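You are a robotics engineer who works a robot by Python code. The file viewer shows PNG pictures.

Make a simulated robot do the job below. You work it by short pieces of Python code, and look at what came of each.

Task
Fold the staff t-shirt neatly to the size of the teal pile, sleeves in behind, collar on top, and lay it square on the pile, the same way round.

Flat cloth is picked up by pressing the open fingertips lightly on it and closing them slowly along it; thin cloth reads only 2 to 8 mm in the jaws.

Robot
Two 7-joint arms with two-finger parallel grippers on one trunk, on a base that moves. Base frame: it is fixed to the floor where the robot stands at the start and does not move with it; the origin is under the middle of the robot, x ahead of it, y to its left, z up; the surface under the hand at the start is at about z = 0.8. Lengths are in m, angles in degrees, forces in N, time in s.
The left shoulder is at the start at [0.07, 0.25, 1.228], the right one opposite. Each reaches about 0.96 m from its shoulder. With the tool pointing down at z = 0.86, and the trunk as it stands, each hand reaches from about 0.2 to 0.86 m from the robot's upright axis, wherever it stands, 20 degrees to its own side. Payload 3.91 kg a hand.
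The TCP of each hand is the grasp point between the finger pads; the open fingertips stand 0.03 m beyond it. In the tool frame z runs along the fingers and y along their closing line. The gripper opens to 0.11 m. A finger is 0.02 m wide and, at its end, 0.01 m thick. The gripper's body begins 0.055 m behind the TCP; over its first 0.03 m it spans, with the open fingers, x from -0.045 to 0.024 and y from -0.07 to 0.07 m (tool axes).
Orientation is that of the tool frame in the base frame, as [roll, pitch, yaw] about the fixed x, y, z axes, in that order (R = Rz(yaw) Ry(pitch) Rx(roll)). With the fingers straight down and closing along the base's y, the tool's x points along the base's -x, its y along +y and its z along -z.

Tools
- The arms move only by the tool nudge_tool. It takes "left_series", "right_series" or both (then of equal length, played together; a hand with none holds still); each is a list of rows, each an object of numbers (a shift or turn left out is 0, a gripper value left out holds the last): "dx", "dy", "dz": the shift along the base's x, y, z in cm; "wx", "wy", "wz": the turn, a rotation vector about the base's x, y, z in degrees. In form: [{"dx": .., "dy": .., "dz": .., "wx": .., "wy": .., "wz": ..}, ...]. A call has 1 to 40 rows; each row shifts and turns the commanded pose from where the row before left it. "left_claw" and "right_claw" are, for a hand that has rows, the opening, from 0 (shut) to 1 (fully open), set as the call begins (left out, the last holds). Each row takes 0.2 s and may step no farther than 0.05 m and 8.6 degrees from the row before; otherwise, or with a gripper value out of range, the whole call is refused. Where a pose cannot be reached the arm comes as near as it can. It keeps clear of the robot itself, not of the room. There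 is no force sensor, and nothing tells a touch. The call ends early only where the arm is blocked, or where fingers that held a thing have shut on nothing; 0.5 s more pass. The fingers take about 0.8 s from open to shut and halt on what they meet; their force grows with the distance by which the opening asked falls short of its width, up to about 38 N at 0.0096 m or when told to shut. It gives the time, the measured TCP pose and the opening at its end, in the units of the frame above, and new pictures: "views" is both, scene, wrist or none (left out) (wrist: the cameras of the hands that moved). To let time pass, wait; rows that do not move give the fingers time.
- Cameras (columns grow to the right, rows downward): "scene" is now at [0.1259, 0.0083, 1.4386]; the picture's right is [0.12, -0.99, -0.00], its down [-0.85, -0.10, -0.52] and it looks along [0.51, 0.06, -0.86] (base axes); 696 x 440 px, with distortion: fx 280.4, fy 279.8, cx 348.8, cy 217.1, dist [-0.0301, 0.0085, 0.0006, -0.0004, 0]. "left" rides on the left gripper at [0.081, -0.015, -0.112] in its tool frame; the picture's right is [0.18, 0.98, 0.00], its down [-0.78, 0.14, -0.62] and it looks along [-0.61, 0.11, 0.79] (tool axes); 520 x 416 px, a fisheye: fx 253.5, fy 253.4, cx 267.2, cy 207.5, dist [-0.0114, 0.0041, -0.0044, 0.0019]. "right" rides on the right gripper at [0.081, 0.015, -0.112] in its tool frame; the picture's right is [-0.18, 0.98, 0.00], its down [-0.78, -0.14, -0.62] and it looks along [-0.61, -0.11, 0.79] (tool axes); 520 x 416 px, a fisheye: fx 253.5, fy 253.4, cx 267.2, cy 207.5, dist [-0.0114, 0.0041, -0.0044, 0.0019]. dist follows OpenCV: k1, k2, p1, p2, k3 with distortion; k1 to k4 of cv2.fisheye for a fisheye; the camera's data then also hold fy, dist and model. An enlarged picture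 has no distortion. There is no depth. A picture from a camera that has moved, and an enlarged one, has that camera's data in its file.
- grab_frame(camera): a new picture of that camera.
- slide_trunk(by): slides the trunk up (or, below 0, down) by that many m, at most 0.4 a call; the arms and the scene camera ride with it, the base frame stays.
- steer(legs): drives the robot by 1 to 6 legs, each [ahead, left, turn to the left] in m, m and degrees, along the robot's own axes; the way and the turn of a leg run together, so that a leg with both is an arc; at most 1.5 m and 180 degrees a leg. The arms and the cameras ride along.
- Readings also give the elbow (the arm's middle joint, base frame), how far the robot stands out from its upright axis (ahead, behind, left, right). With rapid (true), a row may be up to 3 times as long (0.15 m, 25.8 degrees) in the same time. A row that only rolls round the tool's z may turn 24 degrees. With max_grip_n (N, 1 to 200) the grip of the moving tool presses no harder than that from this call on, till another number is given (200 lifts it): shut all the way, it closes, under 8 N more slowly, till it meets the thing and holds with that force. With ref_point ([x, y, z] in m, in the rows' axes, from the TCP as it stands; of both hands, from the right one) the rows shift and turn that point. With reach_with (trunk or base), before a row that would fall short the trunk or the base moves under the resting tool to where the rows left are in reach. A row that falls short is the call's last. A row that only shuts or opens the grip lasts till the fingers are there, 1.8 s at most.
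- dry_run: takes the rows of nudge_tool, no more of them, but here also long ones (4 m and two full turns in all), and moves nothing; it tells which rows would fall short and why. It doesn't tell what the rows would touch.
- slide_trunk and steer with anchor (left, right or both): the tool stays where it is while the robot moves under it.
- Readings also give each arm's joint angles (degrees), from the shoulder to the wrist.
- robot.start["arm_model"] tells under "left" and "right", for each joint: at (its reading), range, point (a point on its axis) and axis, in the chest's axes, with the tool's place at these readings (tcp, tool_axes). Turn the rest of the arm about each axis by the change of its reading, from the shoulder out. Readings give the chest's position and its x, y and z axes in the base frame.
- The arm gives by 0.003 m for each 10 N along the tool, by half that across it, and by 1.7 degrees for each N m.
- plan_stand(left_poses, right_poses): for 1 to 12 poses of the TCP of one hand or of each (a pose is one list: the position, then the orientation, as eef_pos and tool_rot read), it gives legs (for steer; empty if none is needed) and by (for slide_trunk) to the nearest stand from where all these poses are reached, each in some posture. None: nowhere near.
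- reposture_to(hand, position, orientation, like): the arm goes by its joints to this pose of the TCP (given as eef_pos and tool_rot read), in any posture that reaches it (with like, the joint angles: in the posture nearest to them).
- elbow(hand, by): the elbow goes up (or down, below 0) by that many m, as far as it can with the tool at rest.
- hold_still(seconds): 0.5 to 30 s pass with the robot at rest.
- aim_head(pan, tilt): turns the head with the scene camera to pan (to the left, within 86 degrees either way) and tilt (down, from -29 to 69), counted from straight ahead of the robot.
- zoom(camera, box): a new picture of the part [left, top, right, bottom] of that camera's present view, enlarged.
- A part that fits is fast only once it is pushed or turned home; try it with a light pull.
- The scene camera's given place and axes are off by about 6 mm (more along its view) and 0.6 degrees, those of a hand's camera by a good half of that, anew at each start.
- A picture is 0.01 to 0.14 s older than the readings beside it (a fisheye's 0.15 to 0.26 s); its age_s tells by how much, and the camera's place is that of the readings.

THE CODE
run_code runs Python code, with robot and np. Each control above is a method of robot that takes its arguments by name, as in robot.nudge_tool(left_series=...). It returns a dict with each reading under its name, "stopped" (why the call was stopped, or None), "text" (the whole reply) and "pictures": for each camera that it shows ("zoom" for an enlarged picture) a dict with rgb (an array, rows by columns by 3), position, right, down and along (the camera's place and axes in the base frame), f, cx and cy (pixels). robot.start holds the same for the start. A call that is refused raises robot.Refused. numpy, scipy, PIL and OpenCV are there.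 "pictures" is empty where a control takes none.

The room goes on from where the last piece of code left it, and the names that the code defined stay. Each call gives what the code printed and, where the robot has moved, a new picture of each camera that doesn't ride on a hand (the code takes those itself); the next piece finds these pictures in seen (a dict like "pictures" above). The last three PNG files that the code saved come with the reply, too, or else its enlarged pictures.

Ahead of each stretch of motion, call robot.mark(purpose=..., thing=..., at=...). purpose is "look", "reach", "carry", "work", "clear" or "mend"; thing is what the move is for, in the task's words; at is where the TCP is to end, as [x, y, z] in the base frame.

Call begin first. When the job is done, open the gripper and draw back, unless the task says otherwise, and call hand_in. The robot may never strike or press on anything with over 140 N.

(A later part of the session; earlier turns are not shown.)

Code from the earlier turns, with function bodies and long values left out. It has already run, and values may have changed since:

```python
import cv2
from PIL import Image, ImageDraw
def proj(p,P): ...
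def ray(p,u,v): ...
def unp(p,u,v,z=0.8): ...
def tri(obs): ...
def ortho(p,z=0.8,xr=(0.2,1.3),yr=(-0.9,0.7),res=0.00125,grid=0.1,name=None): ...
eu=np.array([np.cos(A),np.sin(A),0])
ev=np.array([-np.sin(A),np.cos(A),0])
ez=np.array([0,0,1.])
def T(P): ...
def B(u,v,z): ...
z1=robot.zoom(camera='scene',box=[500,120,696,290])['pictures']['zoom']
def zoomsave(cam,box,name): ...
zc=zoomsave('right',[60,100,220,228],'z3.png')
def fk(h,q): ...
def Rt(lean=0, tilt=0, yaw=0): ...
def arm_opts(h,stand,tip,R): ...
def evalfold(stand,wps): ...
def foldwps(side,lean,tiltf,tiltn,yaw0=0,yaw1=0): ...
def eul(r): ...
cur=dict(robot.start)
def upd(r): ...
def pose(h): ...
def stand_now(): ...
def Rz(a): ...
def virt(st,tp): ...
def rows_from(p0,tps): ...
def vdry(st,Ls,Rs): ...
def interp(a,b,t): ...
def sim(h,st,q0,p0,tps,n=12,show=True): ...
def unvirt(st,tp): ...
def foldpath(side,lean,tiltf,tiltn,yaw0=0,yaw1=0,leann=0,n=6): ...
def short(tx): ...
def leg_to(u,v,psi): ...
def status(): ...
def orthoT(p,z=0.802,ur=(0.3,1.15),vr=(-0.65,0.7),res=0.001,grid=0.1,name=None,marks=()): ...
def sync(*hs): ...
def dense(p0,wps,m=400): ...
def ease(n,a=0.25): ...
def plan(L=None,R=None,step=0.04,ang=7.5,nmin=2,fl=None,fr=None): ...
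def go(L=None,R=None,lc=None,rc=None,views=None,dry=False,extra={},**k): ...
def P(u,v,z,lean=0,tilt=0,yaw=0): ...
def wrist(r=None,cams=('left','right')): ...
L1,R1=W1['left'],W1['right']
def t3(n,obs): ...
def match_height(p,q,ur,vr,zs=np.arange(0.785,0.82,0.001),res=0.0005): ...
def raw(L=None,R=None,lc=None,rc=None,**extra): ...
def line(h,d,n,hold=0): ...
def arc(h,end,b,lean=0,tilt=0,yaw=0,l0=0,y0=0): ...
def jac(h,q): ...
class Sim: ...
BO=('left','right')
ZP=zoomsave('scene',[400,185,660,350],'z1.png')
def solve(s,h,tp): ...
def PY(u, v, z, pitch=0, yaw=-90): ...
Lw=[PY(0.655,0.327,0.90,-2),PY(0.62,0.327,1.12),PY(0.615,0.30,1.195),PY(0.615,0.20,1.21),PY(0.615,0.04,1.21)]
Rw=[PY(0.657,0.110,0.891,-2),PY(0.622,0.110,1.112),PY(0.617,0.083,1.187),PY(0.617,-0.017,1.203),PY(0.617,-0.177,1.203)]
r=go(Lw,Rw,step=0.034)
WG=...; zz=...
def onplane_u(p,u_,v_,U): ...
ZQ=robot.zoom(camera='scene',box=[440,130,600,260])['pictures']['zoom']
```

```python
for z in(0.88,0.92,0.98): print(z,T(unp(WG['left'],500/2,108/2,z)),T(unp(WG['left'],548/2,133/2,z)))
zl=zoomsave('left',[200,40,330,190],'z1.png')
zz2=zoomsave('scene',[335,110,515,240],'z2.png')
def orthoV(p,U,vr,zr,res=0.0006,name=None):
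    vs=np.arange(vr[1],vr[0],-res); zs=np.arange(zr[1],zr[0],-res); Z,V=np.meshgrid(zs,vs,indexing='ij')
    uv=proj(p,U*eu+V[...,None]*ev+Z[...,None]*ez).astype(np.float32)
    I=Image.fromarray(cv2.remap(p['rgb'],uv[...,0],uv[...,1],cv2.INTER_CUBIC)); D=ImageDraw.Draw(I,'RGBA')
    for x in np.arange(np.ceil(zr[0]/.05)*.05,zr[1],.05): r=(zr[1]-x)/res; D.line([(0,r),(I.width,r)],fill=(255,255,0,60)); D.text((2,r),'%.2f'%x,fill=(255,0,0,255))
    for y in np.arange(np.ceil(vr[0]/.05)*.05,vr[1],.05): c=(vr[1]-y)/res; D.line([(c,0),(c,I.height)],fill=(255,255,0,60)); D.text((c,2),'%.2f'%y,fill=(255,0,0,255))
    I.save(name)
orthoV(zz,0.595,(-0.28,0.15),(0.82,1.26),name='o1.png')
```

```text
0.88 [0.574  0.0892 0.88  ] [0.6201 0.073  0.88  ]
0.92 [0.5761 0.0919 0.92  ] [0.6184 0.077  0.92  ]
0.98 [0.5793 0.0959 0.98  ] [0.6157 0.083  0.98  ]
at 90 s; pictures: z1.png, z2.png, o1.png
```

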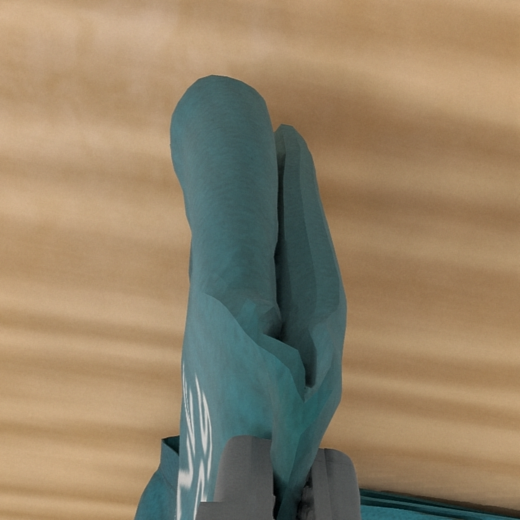

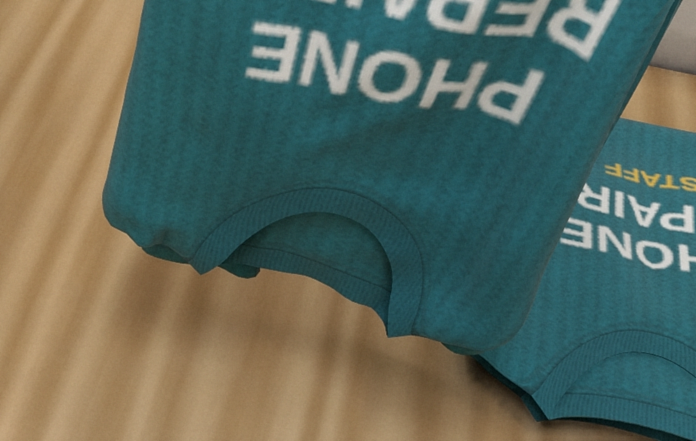

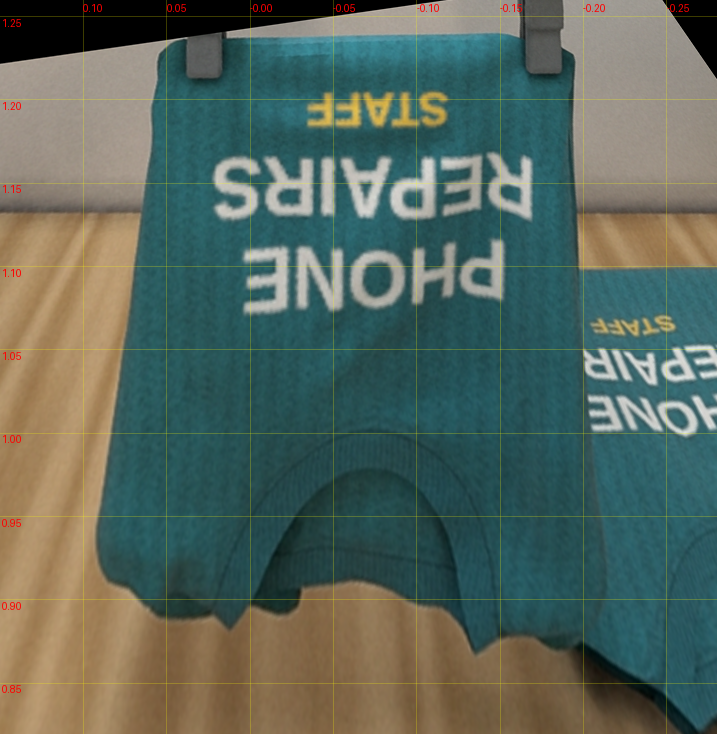

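```python
def pair(u,v,z,yaw=0,pitch=0,half=0.1085):
    d=np.array([-np.sin(np.radians(yaw)),np.cos(np.radians(yaw)),0])*half; c=np.array([u,v,z])
    l=c+d+[-0.001,0,0.004]; r=c-d+[0.001,0,-0.004]
    return PY(*l,pitch,-90+yaw),PY(*r,pitch,-90+yaw)
def pairs(ws): 
    x=[pair(*w) for w in ws]; return [a for a,b in x],[b for a,b in x]
for st in[(0.31,0.13,-22,0),(0.32,0.14,-22,0)]:
    s=Sim(); s.move('steer',st=st,n=8)
    s.move('touch',*pairs([(0.575,-0.345,1.19,2)]),n=6)
    s.move('lay',*pairs([(0.61,-0.344,1.13,2),(0.78,-0.338,0.99,2),(0.912,-0.333,0.85,2)]),n=8)
    s.move('sweep',*pairs([(0.95,-0.333,0.87,2,6)]),n=3)
```

```text
steer [  0.31   0.13 -22.     0.  ]
    l [118  23 -80 125 124 -92  37] tip [0.61 0.04 1.21] elb [0.82 0.35 1.41] vext 0.403 err 0.0
    r [111  46 -79 125 -63 103 -29] tip [ 0.62 -0.18  1.2 ] elb [ 0.43 -0.48  1.34] vext -0.51 err 0.0
touch [  0.31   0.13 -22.     0.  ]
    l [117 -15 -87  81 116 -90  31] tip [ 0.57 -0.24  1.19] elb [0.73 0.1  1.4 ] vext 0.298 err 0.0
    r [104  75 -79 109 -78 112 -77] tip [ 0.58 -0.45  1.19] elb [ 0.24 -0.52  1.26] vext -0.524 err 0.0
lay [  0.31   0.13 -22.     0.  ]
    l [  83  -10 -109   43   99  -73  -14] tip [ 0.91 -0.22  0.85] elb [0.79 0.11 1.18] vext 0.134 err 0.0
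    r [ 77  25 -91  43 -93  77 -95] tip [ 0.92 -0.44  0.85] elb [ 0.56 -0.4   1.15] vext -0.526 err 0.0
sweep [  0.31   0.13 -22.     0.  ]
    l [  85  -10 -110   40   96  -72  -15] tip [ 0.95 -0.22  0.87] elb [0.79 0.11 1.19] vext 0.11 err 0.0
    r [ 78  22 -89  38 -93  73 -98] tip [ 0.95 -0.44  0.87] elb [ 0.57 -0.39  1.15] vext -0.396 err 0.0
steer [  0.32   0.14 -22.     0.  ]
    l [119  21 -80 125 124 -91  38] tip [0.61 0.04 1.21] elb [0.83 0.34 1.42] vext 0.403 err 0.0
    r [111  48 -78 126 -62 103 -30] tip [ 0.62 -0.18  1.2 ] elb [ 0.42 -0.48  1.33] vext -0.51 err 0.0
touch [  0.32   0.14 -22.     0.  ]
    l [117 -17 -87  79 117 -90  31] tip [ 0.57 -0.24  1.19] elb [0.73 0.1  1.4 ] vext 0.294 err 0.0
    r [104  76 -79 109 -78 112 -79] tip [ 0.58 -0.45  1.19] elb [ 0.24 -0.51  1.26] vext -0.514 err 0.0
lay [  0.32   0.14 -22.     0.  ]
    l [  83  -11 -110   42   99  -73  -13] tip [ 0.91 -0.22  0.85] elb [0.8  0.11 1.18] vext 0.133 err 0.0
    r [ 77  27 -91  45 -93  77 -95] tip [ 0.92 -0.44  0.85] elb [ 0.56 -0.4   1.15] vext -0.516 err 0.0
sweep [  0.32   0.14 -22.     0.  ]
    l [  85  -12 -111   39   97  -72  -14] tip [ 0.95 -0.22  0.87] elb [0.79 0.11 1.19] vext 0.112 err 0.0
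    r [ 78  24 -89  41 -93  73 -97] tip [ 0.95 -0.44  0.87] elb [ 0.57 -0.39  1.15] vext -0.397 err 0.0
at 90 s; pictures: none, as the robot has not moved
```

```python
r=upd(robot.steer(legs=[leg_to(0.31,0.13,-22)],anchor='both')); print(r['stopped']); sync(); status()
Lw,Rw=pairs([(0.585,-0.26,1.205,1),(0.572,-0.345,1.185,2),(0.61,-0.344,1.13,2),(0.78,-0.338,0.99,2),(0.912,-0.333,0.85,2)])
go(Lw,Rw,dry=True)
```

```text
None
t 97.8 stand [  0.313   0.13  -20.9    -0.001]
left tip [0.6101 0.0398 1.2122] z [ 0.   -0.01 -1.  ] y [1.   0.01 0.  ] gap 0.0067 elbow [0.816 0.35  1.414] [119.1, 22.7, -79.0, 125.9, 124.3, -90.9, 37.7]
right tip [ 0.6152 -0.1757  1.2045] z [-0.  0. -1.] y [ 1.    0.02 -0.  ] gap 0.006 elbow [ 0.434 -0.485  1.334] [110.9, 47.0, -77.6, 126.1, -61.6, 103.0, -27.7]
DRY 30 every row is in reach
at 98 s; pictures: scene
```

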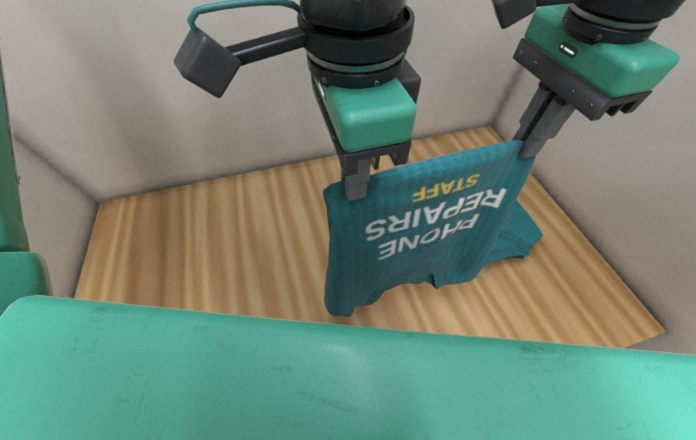

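```python
r=go(*pairs([(0.585,-0.24,1.207,1),(0.572,-0.343,1.19,2)]),step=0.03); status()
WH=wrist(); zz=zoomsave('scene',[400,110,696,330],'z3.png')
orthoT(WH['right'],z=0.836,ur=(0.45,1.05),vr=(-0.65,-0.1),res=0.0007,grid=0.05,name='right.png')
orthoT(WH['left'],z=0.84,ur=(0.45,1.05),vr=(-0.65,-0.1),res=0.0007,grid=0.05,name='left.png');
```

```text
t 101.1 stand [  0.313   0.13  -20.9    -0.001]
left tip [ 0.567  -0.2359  1.1933] z [-0.  0. -1.] y [1.   0.04 0.  ] gap 0.0067 elbow [0.729 0.101 1.407] [118.1, -15.6, -86.1, 82.0, 117.1, -89.9, 31.3]
right tip [ 0.5758 -0.4521  1.1852] z [-0.   -0.01 -1.  ] y [ 1.    0.03 -0.  ] gap 0.006 elbow [ 0.245 -0.527  1.258] [103.6, 77.1, -76.6, 111.9, -76.9, 113.5, -74.8]
at 102 s; pictures: scene, z3.png, right.png, left.png
```

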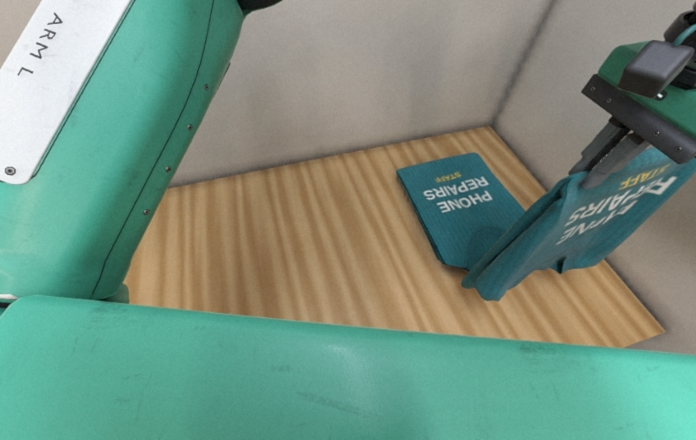

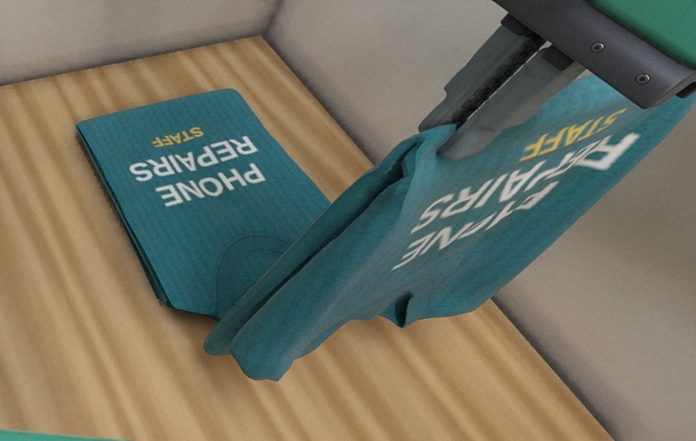

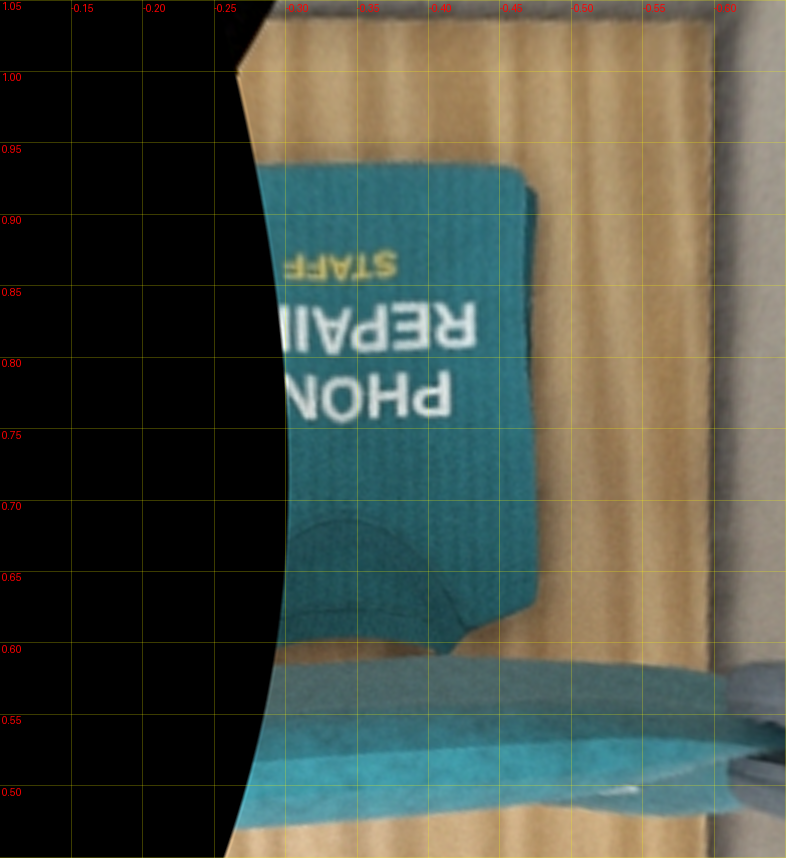

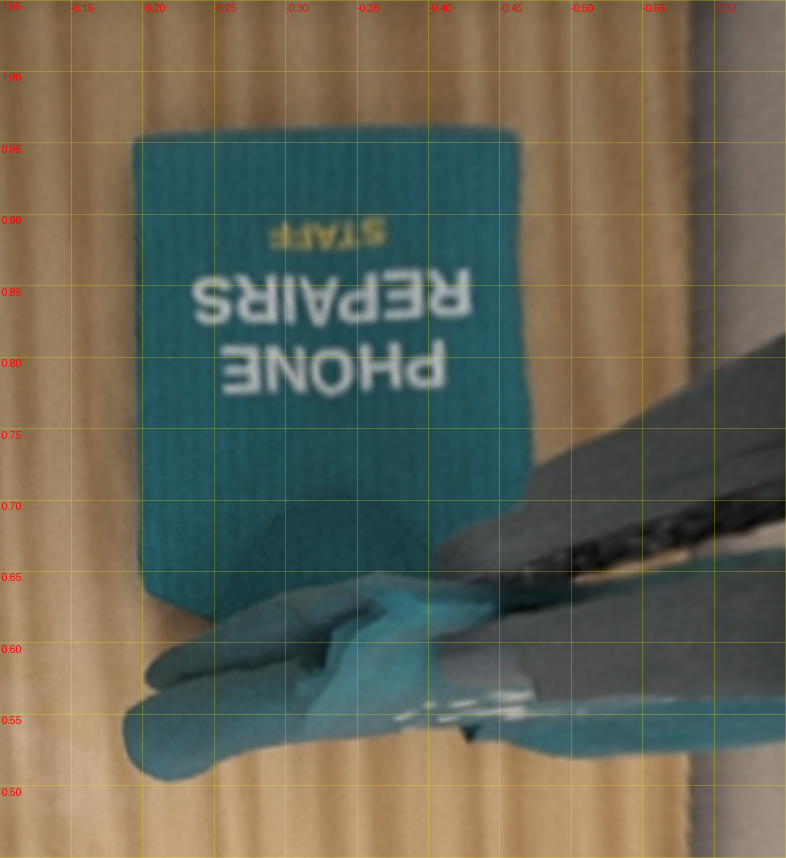

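```python
r=go(*pairs([(0.588,-0.343,1.155,2),(0.625,-0.342,1.118,2),(0.70,-0.340,1.058,2),(0.79,-0.337,0.982,1.7),(0.865,-0.334,0.905,1.5),(0.905,-0.333,0.860,1.5)]),step=0.026); status()
WI=wrist(); zz=zoomsave('scene',[370,110,590,300],'z3.png')
```

```text
t 108.0 stand [  0.313   0.13  -20.9    -0.002]
left tip [ 0.9014 -0.2247  0.8637] z [-0.  0. -1.] y [ 1.    0.03 -0.  ] gap 0.0067 elbow [0.795 0.121 1.186] [85.0, -9.6, -108.2, 46.5, 98.6, -73.9, -12.1]
right tip [ 0.9088 -0.4416  0.8552] z [ 0.   -0.01 -1.  ] y [1.   0.02 0.  ] gap 0.006 elbow [ 0.541 -0.428  1.152] [77.8, 30.8, -89.7, 52.7, -95.3, 78.8, -89.6]
at 108 s; pictures: scene, left.png, right.png, z3.png
```

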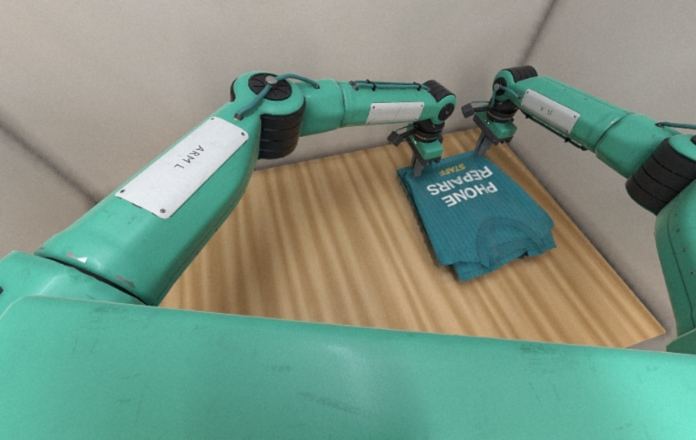

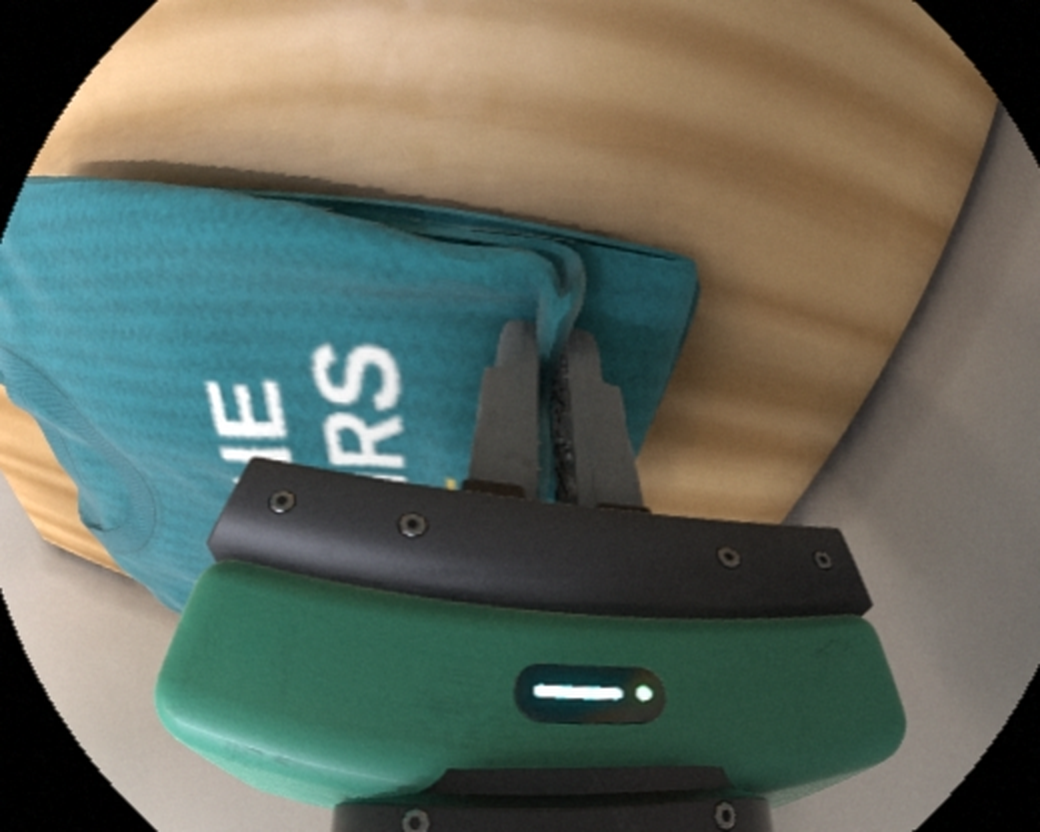

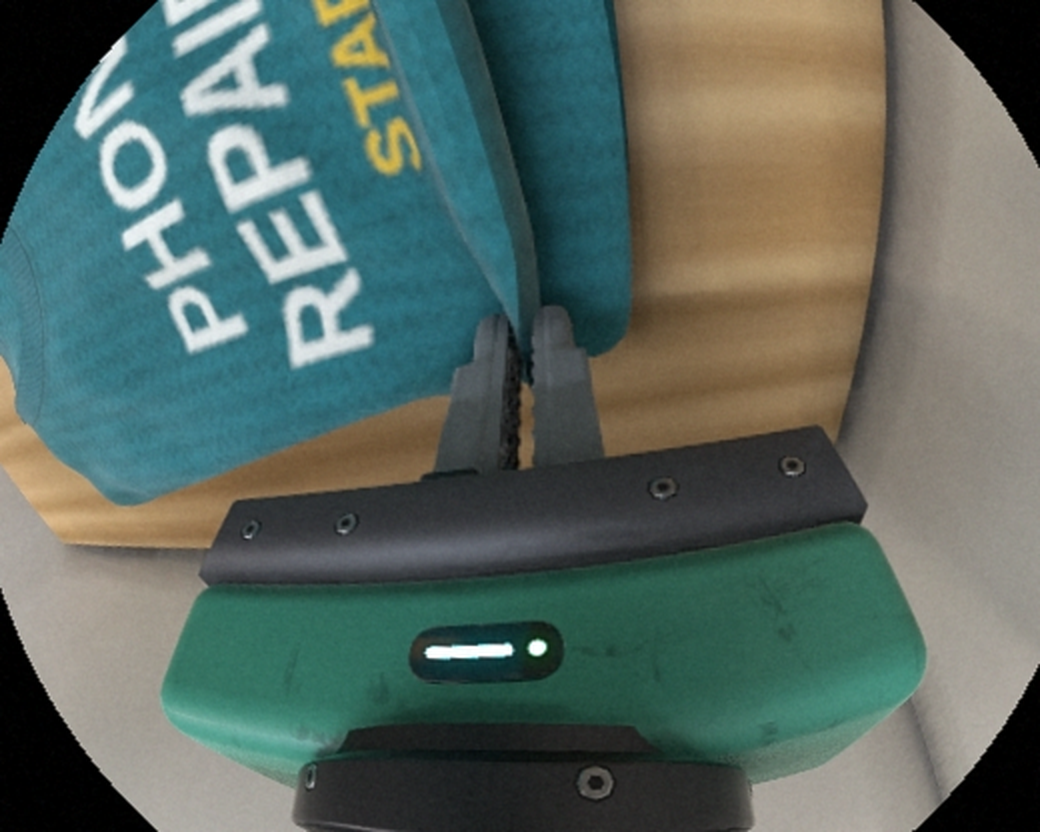

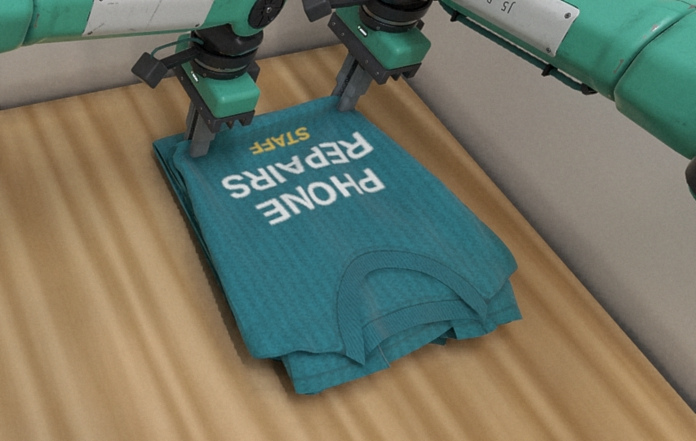

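```python
PILE=[(0.94,-0.198),(0.945,-0.467),(0.59,-0.262),(0.59,-0.408),(0.63,-0.201),(0.635,-0.476),(0.608,-0.335)]
a=orthoT(zz,z=0.855,ur=(0.5,1.0),vr=(-0.55,-0.12),res=0.0006,grid=0.05,marks=PILE); b=orthoT(zz,z=0.838,ur=(0.5,1.0),vr=(-0.55,-0.12),res=0.0006,grid=0.05,marks=PILE)
I=Image.new('RGB',(a.width*2,a.height)); I.paste(a,(0,0)); I.paste(b,(a.width,0)); I.save('o1.png')
zn=zoomsave('scene',[430,205,570,295],'z1.png')
a=orthoT(WI['left'],z=0.842,ur=(0.7,1.0),vr=(-0.36,-0.12),res=0.0004,grid=0.02,marks=PILE); b=orthoT(WI['right'],z=0.833,ur=(0.7,1.0),vr=(-0.54,-0.30),res=0.0004,grid=0.02,marks=PILE)
I=Image.new('RGB',(a.width*2,a.height)); I.paste(a,(0,0)); I.paste(b,(a.width,0)); I.save('o2.png')
```

```text
at 108 s; pictures: o1.png, z1.png, o2.png
```

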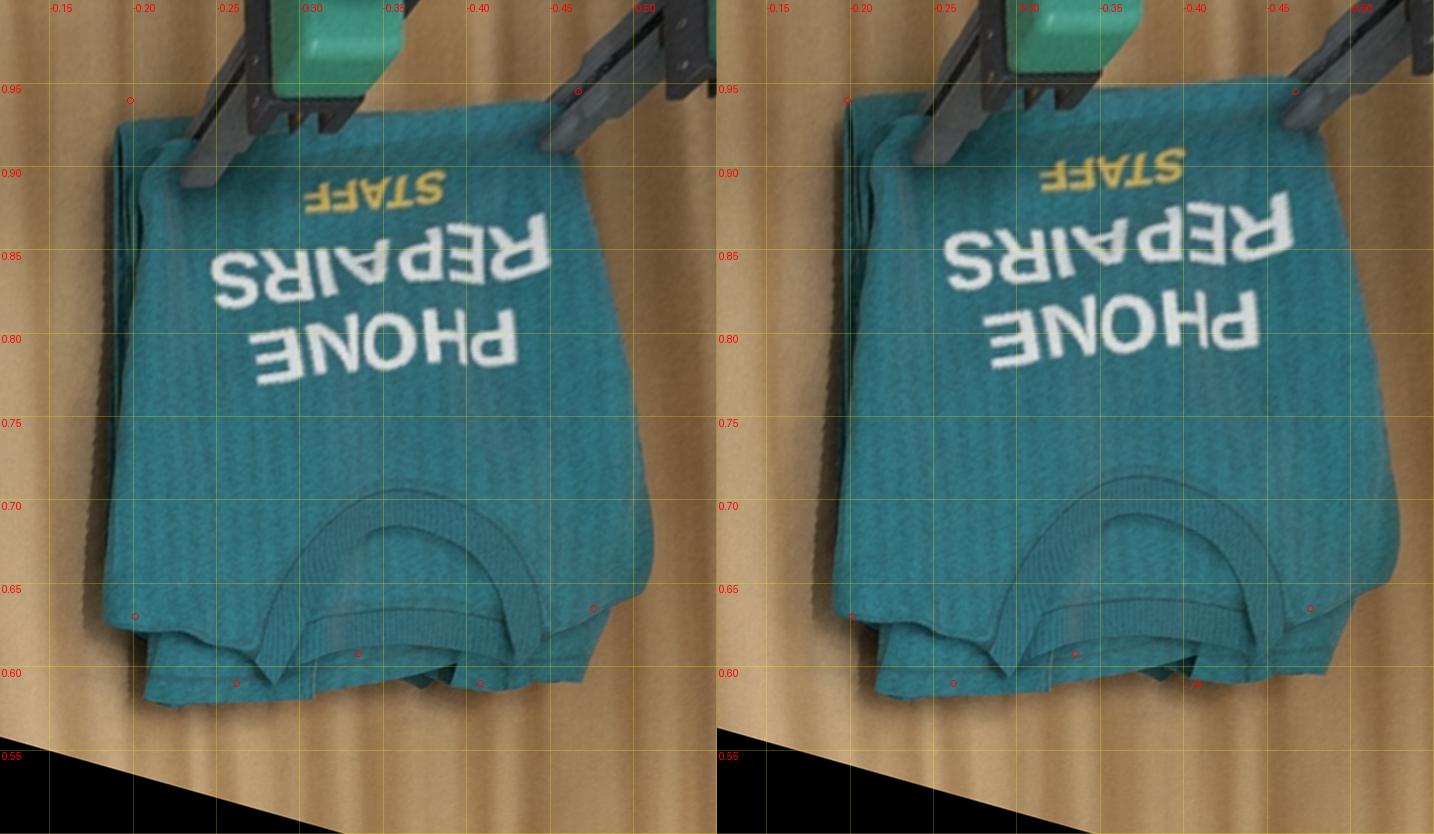

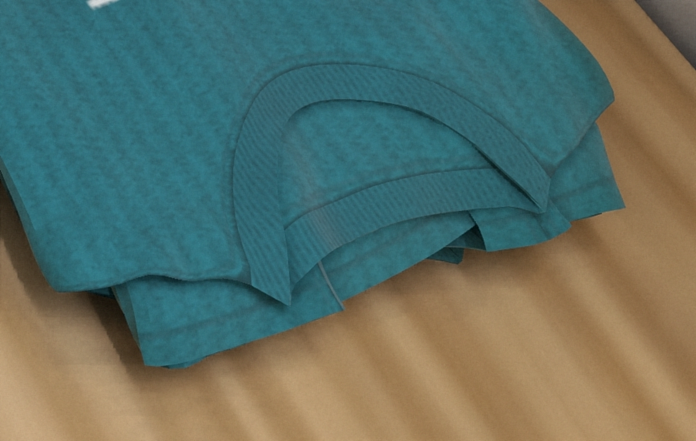

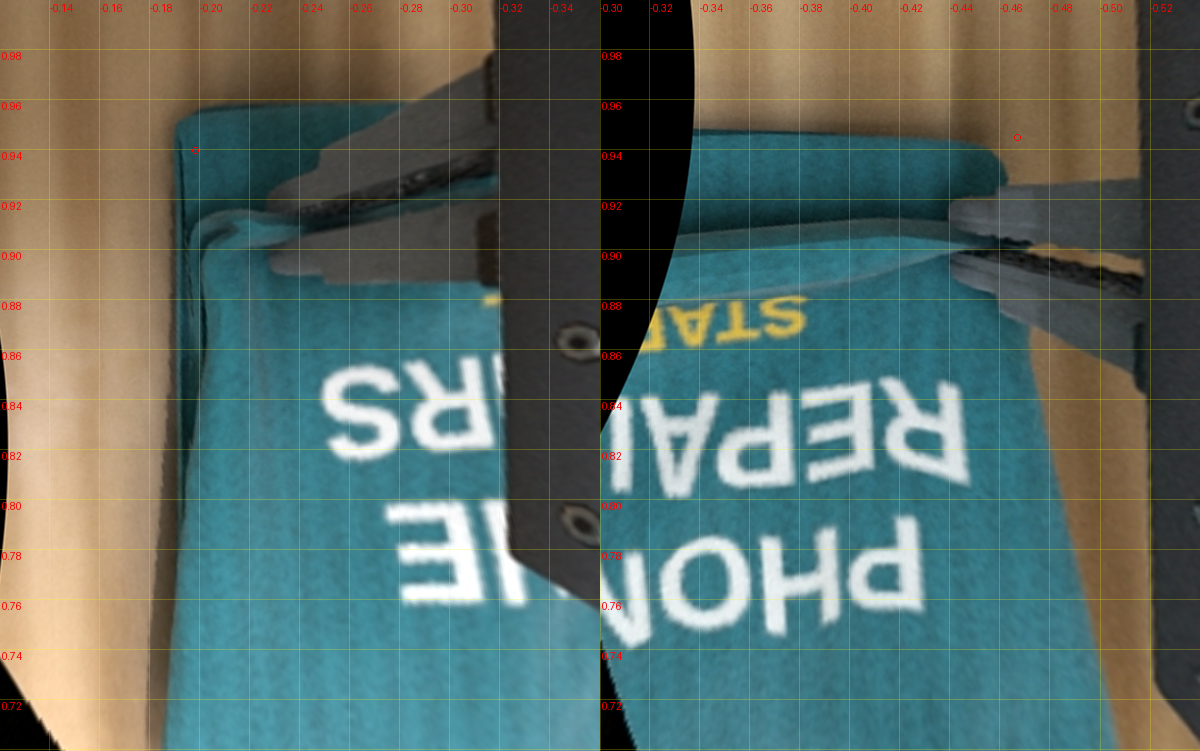

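```python
L2w=[PY(0.940,-0.2245,0.858,0),PY(0.965,-0.2245,0.864,5),PY(0.972,-0.2245,0.88,8),PY(0.93,-0.225,0.93,5)]
R2w=[PY(0.940,-0.4415,0.849,0),PY(0.965,-0.4415,0.855,5),PY(0.972,-0.4415,0.872,8),PY(0.93,-0.44,0.925,5)]
go([PY(0.926,-0.2245,0.857)]+L2w,[PY(0.926,-0.4415,0.848)]+R2w,dry=True)
r=go([PY(0.926,-0.2245,0.857)],[PY(0.926,-0.4415,0.848)],step=0.01); status()
robot.mark(purpose='clear',thing='fold edge of the staff t-shirt',at=B(0.93,-0.335,0.96).tolist())
r=go(L2w,R2w,lc=0.028/0.11,rc=0.028/0.11,step=0.018); status()
WJ=wrist(); zz=zoomsave('scene',[370,110,590,300],'z3.png')
```

```text
DRY 5 every row is in reach
t 109.3 stand [  0.313   0.13  -20.9    -0.002]
left tip [ 0.9258 -0.2249  0.8567] z [-0. -0. -1.] y [ 1.  0. -0.] gap 0.0067 elbow [0.786 0.11  1.175] [83.2, -11.4, -107.4, 38.8, 98.4, -74.7, -19.1]
right tip [ 0.9261 -0.4416  0.8481] z [-0. -0. -1.] y [ 1.  0. -0.] gap 0.006 elbow [ 0.56  -0.409  1.147] [77.5, 26.9, -89.4, 45.9, -95.0, 78.3, -91.3]
t 111.9 stand [  0.313   0.13  -20.9    -0.002]
left tip [ 0.9304 -0.2249  0.9288] z [ 0.09  0.   -1.  ] y [ 1.   -0.    0.09] gap 0.0278 elbow [0.801 0.125 1.229] [91.3, -8.6, -108.1, 48.6, 97.7, -75.9, -12.4]
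right tip [ 0.9305 -0.4405  0.9247] z [ 0.09  0.   -1.  ] y [ 1.   -0.    0.09] gap 0.0281 elbow [ 0.537 -0.437  1.182] [82.5, 32.5, -87.8, 56.3, -94.8, 79.7, -86.8]
at 112 s; pictures: scene, left.png, right.png, z3.png
```

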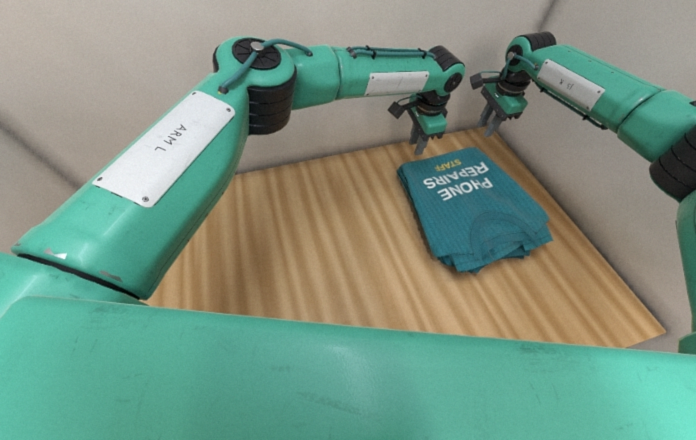

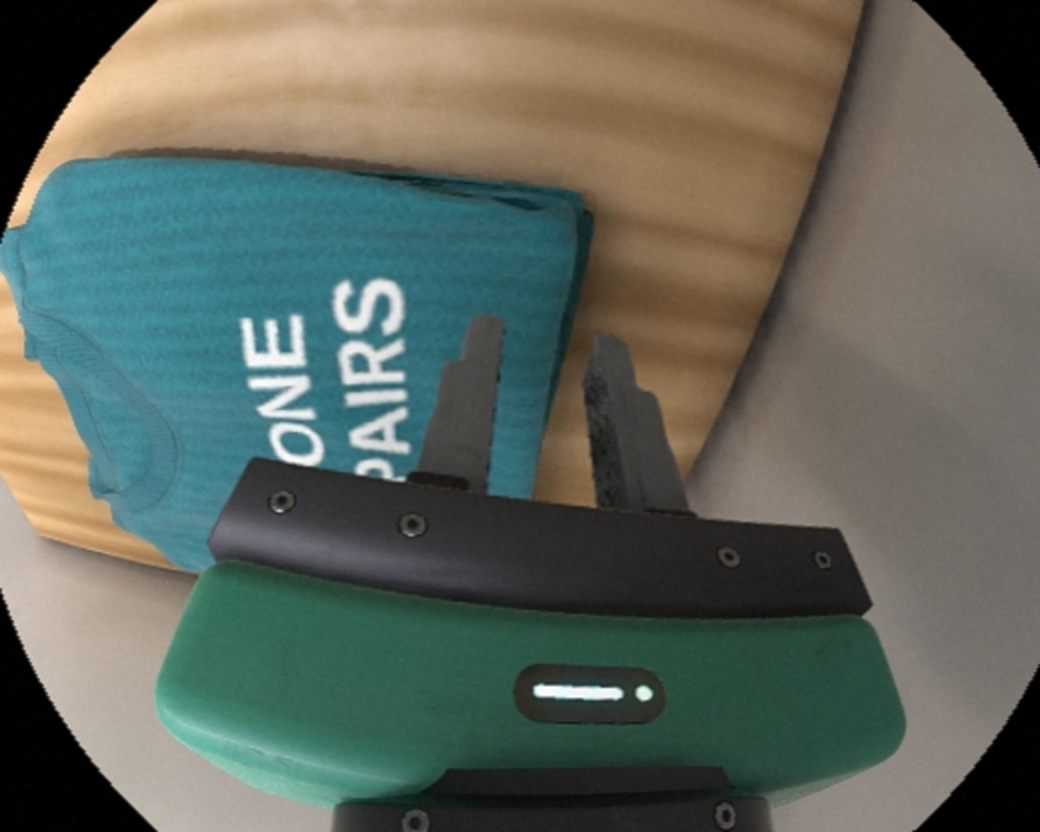

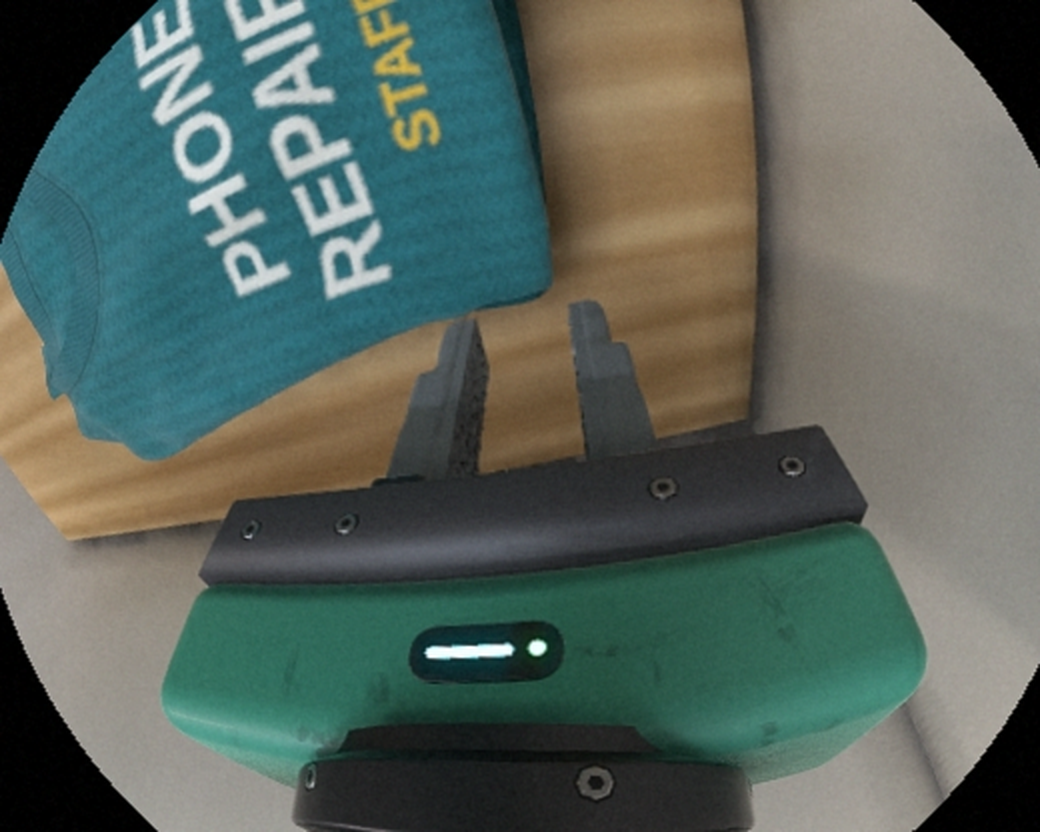

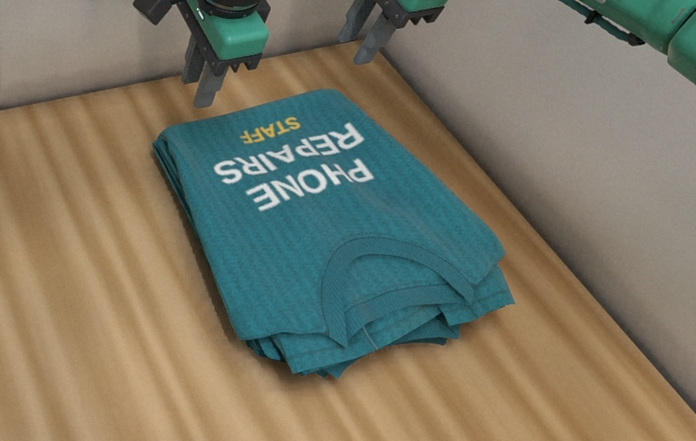

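```python
zn=zoomsave('scene',[430,200,570,290],'z1.png')
zl=zoomsave('left',[0,60,130,290],'z2.png')
a=orthoT(zz,z=0.858,ur=(0.52,1.0),vr=(-0.55,-0.13),res=0.0008,grid=0.05,marks=PILE); b=orthoT(WJ['left'],z=0.862,ur=(0.52,1.0),vr=(-0.55,-0.13),res=0.0008,grid=0.05,marks=PILE); c=orthoT(WJ['right'],z=0.852,ur=(0.52,1.0),vr=(-0.55,-0.13),res=0.0008,grid=0.05,marks=PILE)
I=Image.new('RGB',(a.width*3,a.height)); I.paste(a,(0,0)); I.paste(b,(a.width,0)); I.paste(c,(2*a.width,0)); I.save('o1.png')
```

```text
at 112 s; pictures: z1.png, z2.png, o1.png
```

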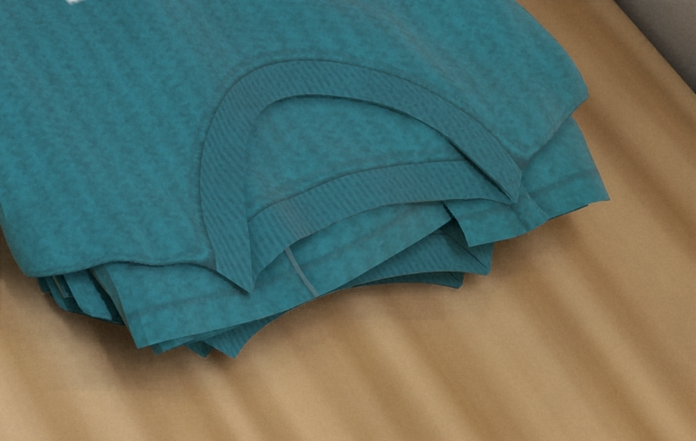

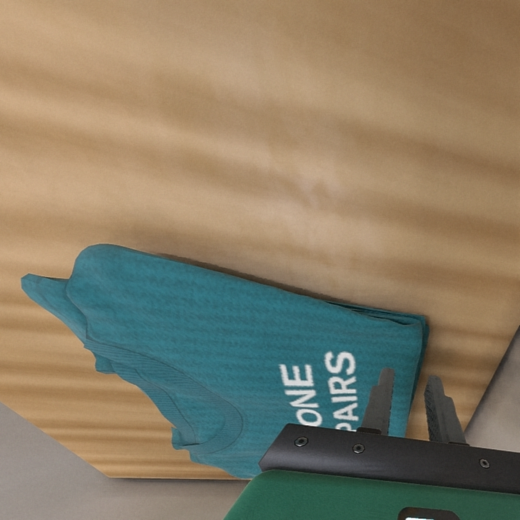

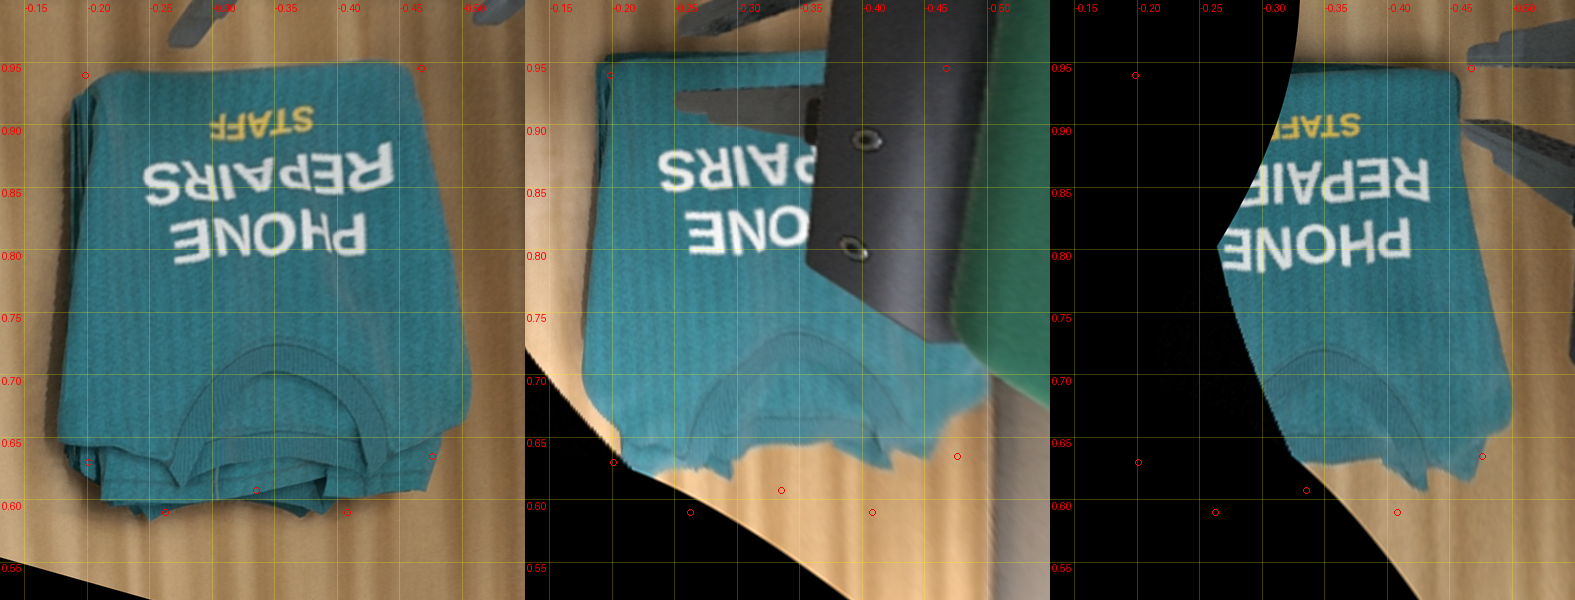

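```python
def F(u,v,z,down=28,roll=0,yaw=0):
    R=Rz(yaw)@PY(0,0,0,90-down)[1]
    return (np.array([u,v,z],float),R@Rz(roll))
print(F(0,0,0)[1].round(2))
for st in[(0.02,0.09,-24,0),(0.0,0.05,-28,0),(0.06,0.11,-24,0)]:
    s=Sim(); print('======'); s.move('back',st=st,ride=BO,n=1)
    s.move('pre',[F(0.60,-0.195,0.87)],[F(0.61,-0.485,0.87)],n=8)
    s.move('in',[F(0.70,-0.195,0.86)],[F(0.71,-0.485,0.86)],n=3)
    s.move('roll',[F(0.70,-0.205,0.87,28,-100),F(0.70,-0.22,0.868,28,-200)],[F(0.71,-0.475,0.87,28,100),F(0.71,-0.46,0.868,28,200)],n=14)
```

```text
[[-0.    0.47  0.88]
 [ 1.    0.    0.  ]
 [-0.    0.88 -0.47]]
======
back [  0.02   0.09 -24.     0.  ]
    l [  90  -10 -108   46   98  -76  -14] tip [ 0.62 -0.3   0.93] elb [0.5  0.05 1.23] vext 0.053 err 0.0
    r [ 82  31 -88  54 -94  80 -89] tip [ 0.61 -0.51  0.93] elb [ 0.22 -0.48  1.18] vext -0.482 err 0.0
pre [  0.02   0.09 -24.     0.  ]
    l [  96  -15 -140   85   51  -82   54] tip [ 0.6  -0.2   0.87] elb [0.48 0.03 1.26] vext 0.077 err 0.0
    r [  54   50  -74   84 -143   16  -55] tip [ 0.61 -0.48  0.87] elb [ 0.06 -0.52  1.07] vext -0.535 err 0.0
in [  0.02   0.09 -24.     0.  ]
    l [  94  -11 -144   73   49  -71   47] tip [ 0.7  -0.2   0.86] elb [0.5  0.05 1.24] vext 0.053 err 0.0
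    r [  66   36  -89   62 -127    9  -63] tip [ 0.71 -0.48  0.86] elb [ 0.17 -0.49  1.1 ] vext -0.516 err 0.0
roll [  0.02   0.09 -24.     0.  ]
    l [ 29 -18 -29  69 -53 -69 172] tip [ 0.7  -0.22  0.87] elb [0.31 0.09 0.91] vext 0.153 err 0.0
    r [  36   14  -15   67 -137   41   85] tip [ 0.71 -0.46  0.87] elb [ 0.16 -0.35  0.93] vext -0.488 err 0.0
======
back [  0.     0.05 -28.     0.  ]
    l [  90  -10 -108   46   98  -76  -14] tip [ 0.57 -0.38  0.93] elb [ 0.48 -0.02  1.23] vext -0.02 err 0.0
    r [ 82  31 -88  54 -94  80 -89] tip [ 0.54 -0.59  0.93] elb [ 0.16 -0.53  1.18] vext -0.534 err 0.0
pre [  0.     0.05 -28.     0.  ]
    l [  98   -6 -142   94   47  -84   58] tip [ 0.6  -0.2   0.87] elb [0.5  0.01 1.27] vext 0.028 err 0.0
    r [  56   41  -76   82 -147   20  -53] tip [ 0.61 -0.48  0.87] elb [ 0.06 -0.54  1.06] vext -0.563 err 0.0
in [  0.     0.05 -28.     0.  ]
    l [  96   -1 -146   82   44  -72   51] tip [ 0.7  -0.2   0.86] elb [0.52 0.03 1.25] vext 0.034 err 0.0
    r [  67   26  -89   58 -131   11  -60] tip [ 0.71 -0.48  0.86] elb [ 0.17 -0.5   1.09] vext -0.532 err 0.0
roll [  0.     0.05 -28.     0.  ]
    l [ 29  -6 -32  78 -43 -74 172] tip [ 0.7  -0.22  0.87] elb [0.33 0.1  0.89] vext 0.154 err 0.0
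    r [  38    3  -12   62 -145   42   81] tip [ 0.71 -0.46  0.87] elb [ 0.17 -0.34  0.93] vext -0.497 err 0.0
======
back [  0.06   0.11 -24.     0.  ]
    l [  90  -10 -108   46   98  -76  -14] tip [ 0.66 -0.28  0.93] elb [0.54 0.07 1.23] vext 0.073 err 0.0
    r [ 82  31 -88  54 -94  80 -89] tip [ 0.65 -0.49  0.93] elb [ 0.26 -0.46  1.18] vext -0.462 err 0.0
pre [  0.06   0.11 -24.     0.  ]
    l [  96  -20 -140   85   54  -85   55] tip [ 0.6  -0.2   0.87] elb [0.5  0.03 1.25] vext 0.091 err 0.0
    r [  51   56  -73   88 -141   14  -56] tip [ 0.61 -0.48  0.87] elb [ 0.06 -0.52  1.08] vext -0.524 err 0.0
in [  0.06   0.11 -24.     0.  ]
    l [  94  -15 -143   74   51  -74   48] tip [ 0.7  -0.2   0.86] elb [0.53 0.05 1.24] vext 0.051 err 0.0
    r [  64   42  -87   69 -128    9  -63] tip [ 0.71 -0.48  0.86] elb [ 0.17 -0.49  1.1 ] vext -0.51 err 0.0
roll [  0.06   0.11 -24.     0.  ]
    l [ 26 -23 -28  69 -59 -69 172] tip [ 0.7  -0.22  0.87] elb [0.31 0.09 0.91] vext 0.155 err 0.0
    r [  32   20  -15   73 -134   42   86] tip [ 0.71 -0.46  0.87] elb [ 0.17 -0.35  0.92] vext -0.488 err 0.0
at 112 s; pictures: none, as the robot has not moved
```

```python
robot.mark(purpose='mend',thing='spread shoulders of the staff t-shirt on the pile',at=B(0.67,-0.195,0.875).tolist())
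r=upd(robot.steer(legs=[leg_to(0.04,0.105,-23)])); print(r['stopped']); sync(); status()
Lw=[F(0.61,-0.23,0.935,60,70),F(0.59,-0.197,0.905,35,150),F(0.605,-0.193,0.872,28,180)]
Rw=[F(0.61,-0.48,0.915,55,0),F(0.595,-0.482,0.89,32,0),F(0.61,-0.482,0.872,28,0)]
s=Sim(); s.move('pre',Lw,Rw,n=14)
s.move('in',[F(0.70,-0.195,0.86,28,180)],[F(0.71,-0.485,0.86)],n=3)
s.move('roll',[F(0.70,-0.205,0.87,28,80),F(0.70,-0.22,0.868,28,-20)],[F(0.71,-0.475,0.87,28,100),F(0.71,-0.46,0.868,28,200)],n=14)
go(Lw,Rw,dry=True)
zz=zoomsave('scene',[330,90,560,270],'z3.png')
```

```text
None
t 114.5 stand [  0.032   0.103 -22.7    -0.002]
left tip [ 0.6411 -0.2691  0.929 ] z [ 0.09  0.   -1.  ] y [ 1.   -0.03  0.09] gap 0.0278 elbow [0.522 0.084 1.228] [91.2, -8.7, -107.9, 48.2, 98.0, -76.2, -12.8]
right tip [ 0.6344 -0.4839  0.9245] z [ 0.09 -0.   -1.  ] y [ 1.   -0.03  0.09] gap 0.0281 elbow [ 0.241 -0.467  1.182] [82.5, 32.3, -87.8, 56.1, -94.7, 79.7, -86.9]
pre [  0.03   0.1  -22.7   -0.  ]
    l [ 100  -23 -146   83   59  -76 -123] tip [ 0.6  -0.19  0.87] elb [0.46 0.02 1.28] vext 0.1 err 0.0
    r [  53   54  -74   86 -142   15  -55] tip [ 0.61 -0.48  0.87] elb [ 0.06 -0.52  1.08] vext -0.533 err 0.0
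in [  0.03   0.1  -22.7   -0.  ]
    l [  95  -16 -147   71   53  -69 -133] tip [ 0.7  -0.2   0.86] elb [0.49 0.05 1.24] vext 0.048 err 0.0
    r [  66   40  -90   65 -127    8  -62] tip [ 0.71 -0.48  0.86] elb [ 0.17 -0.49  1.1 ] vext -0.512 err 0.0
roll [  0.03   0.1  -22.7   -0.  ]
    l [  72   -3 -105   66   17  -86   40] tip [ 0.7  -0.22  0.87] elb [0.52 0.13 1.1 ] vext 0.127 err 0.0
    r [  35   19  -17   69 -134   40   87] tip [ 0.71 -0.46  0.87] elb [ 0.16 -0.36  0.93] vext -0.487 err 0.0
DRY 33 every row is in reach
at 114 s; pictures: scene, z3.png
```

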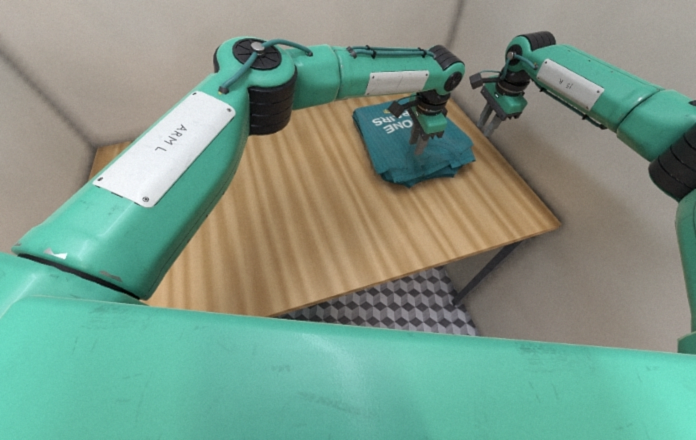

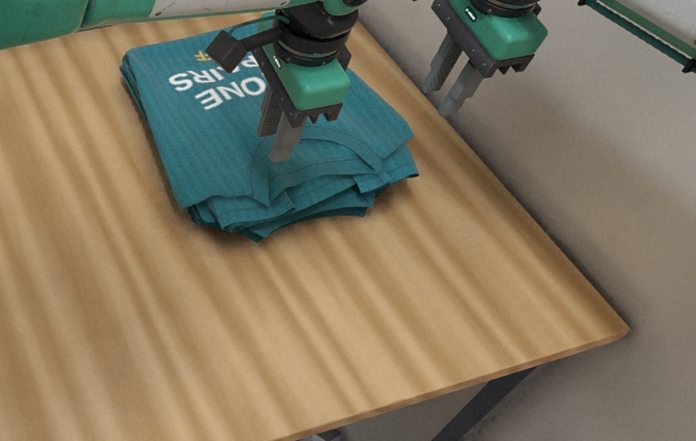

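```python
WK=wrist()
zs2=zoomsave('scene',[375,130,485,200],'z1.png')
```

```text
at 114 s; pictures: left.png, right.png, z1.png
```

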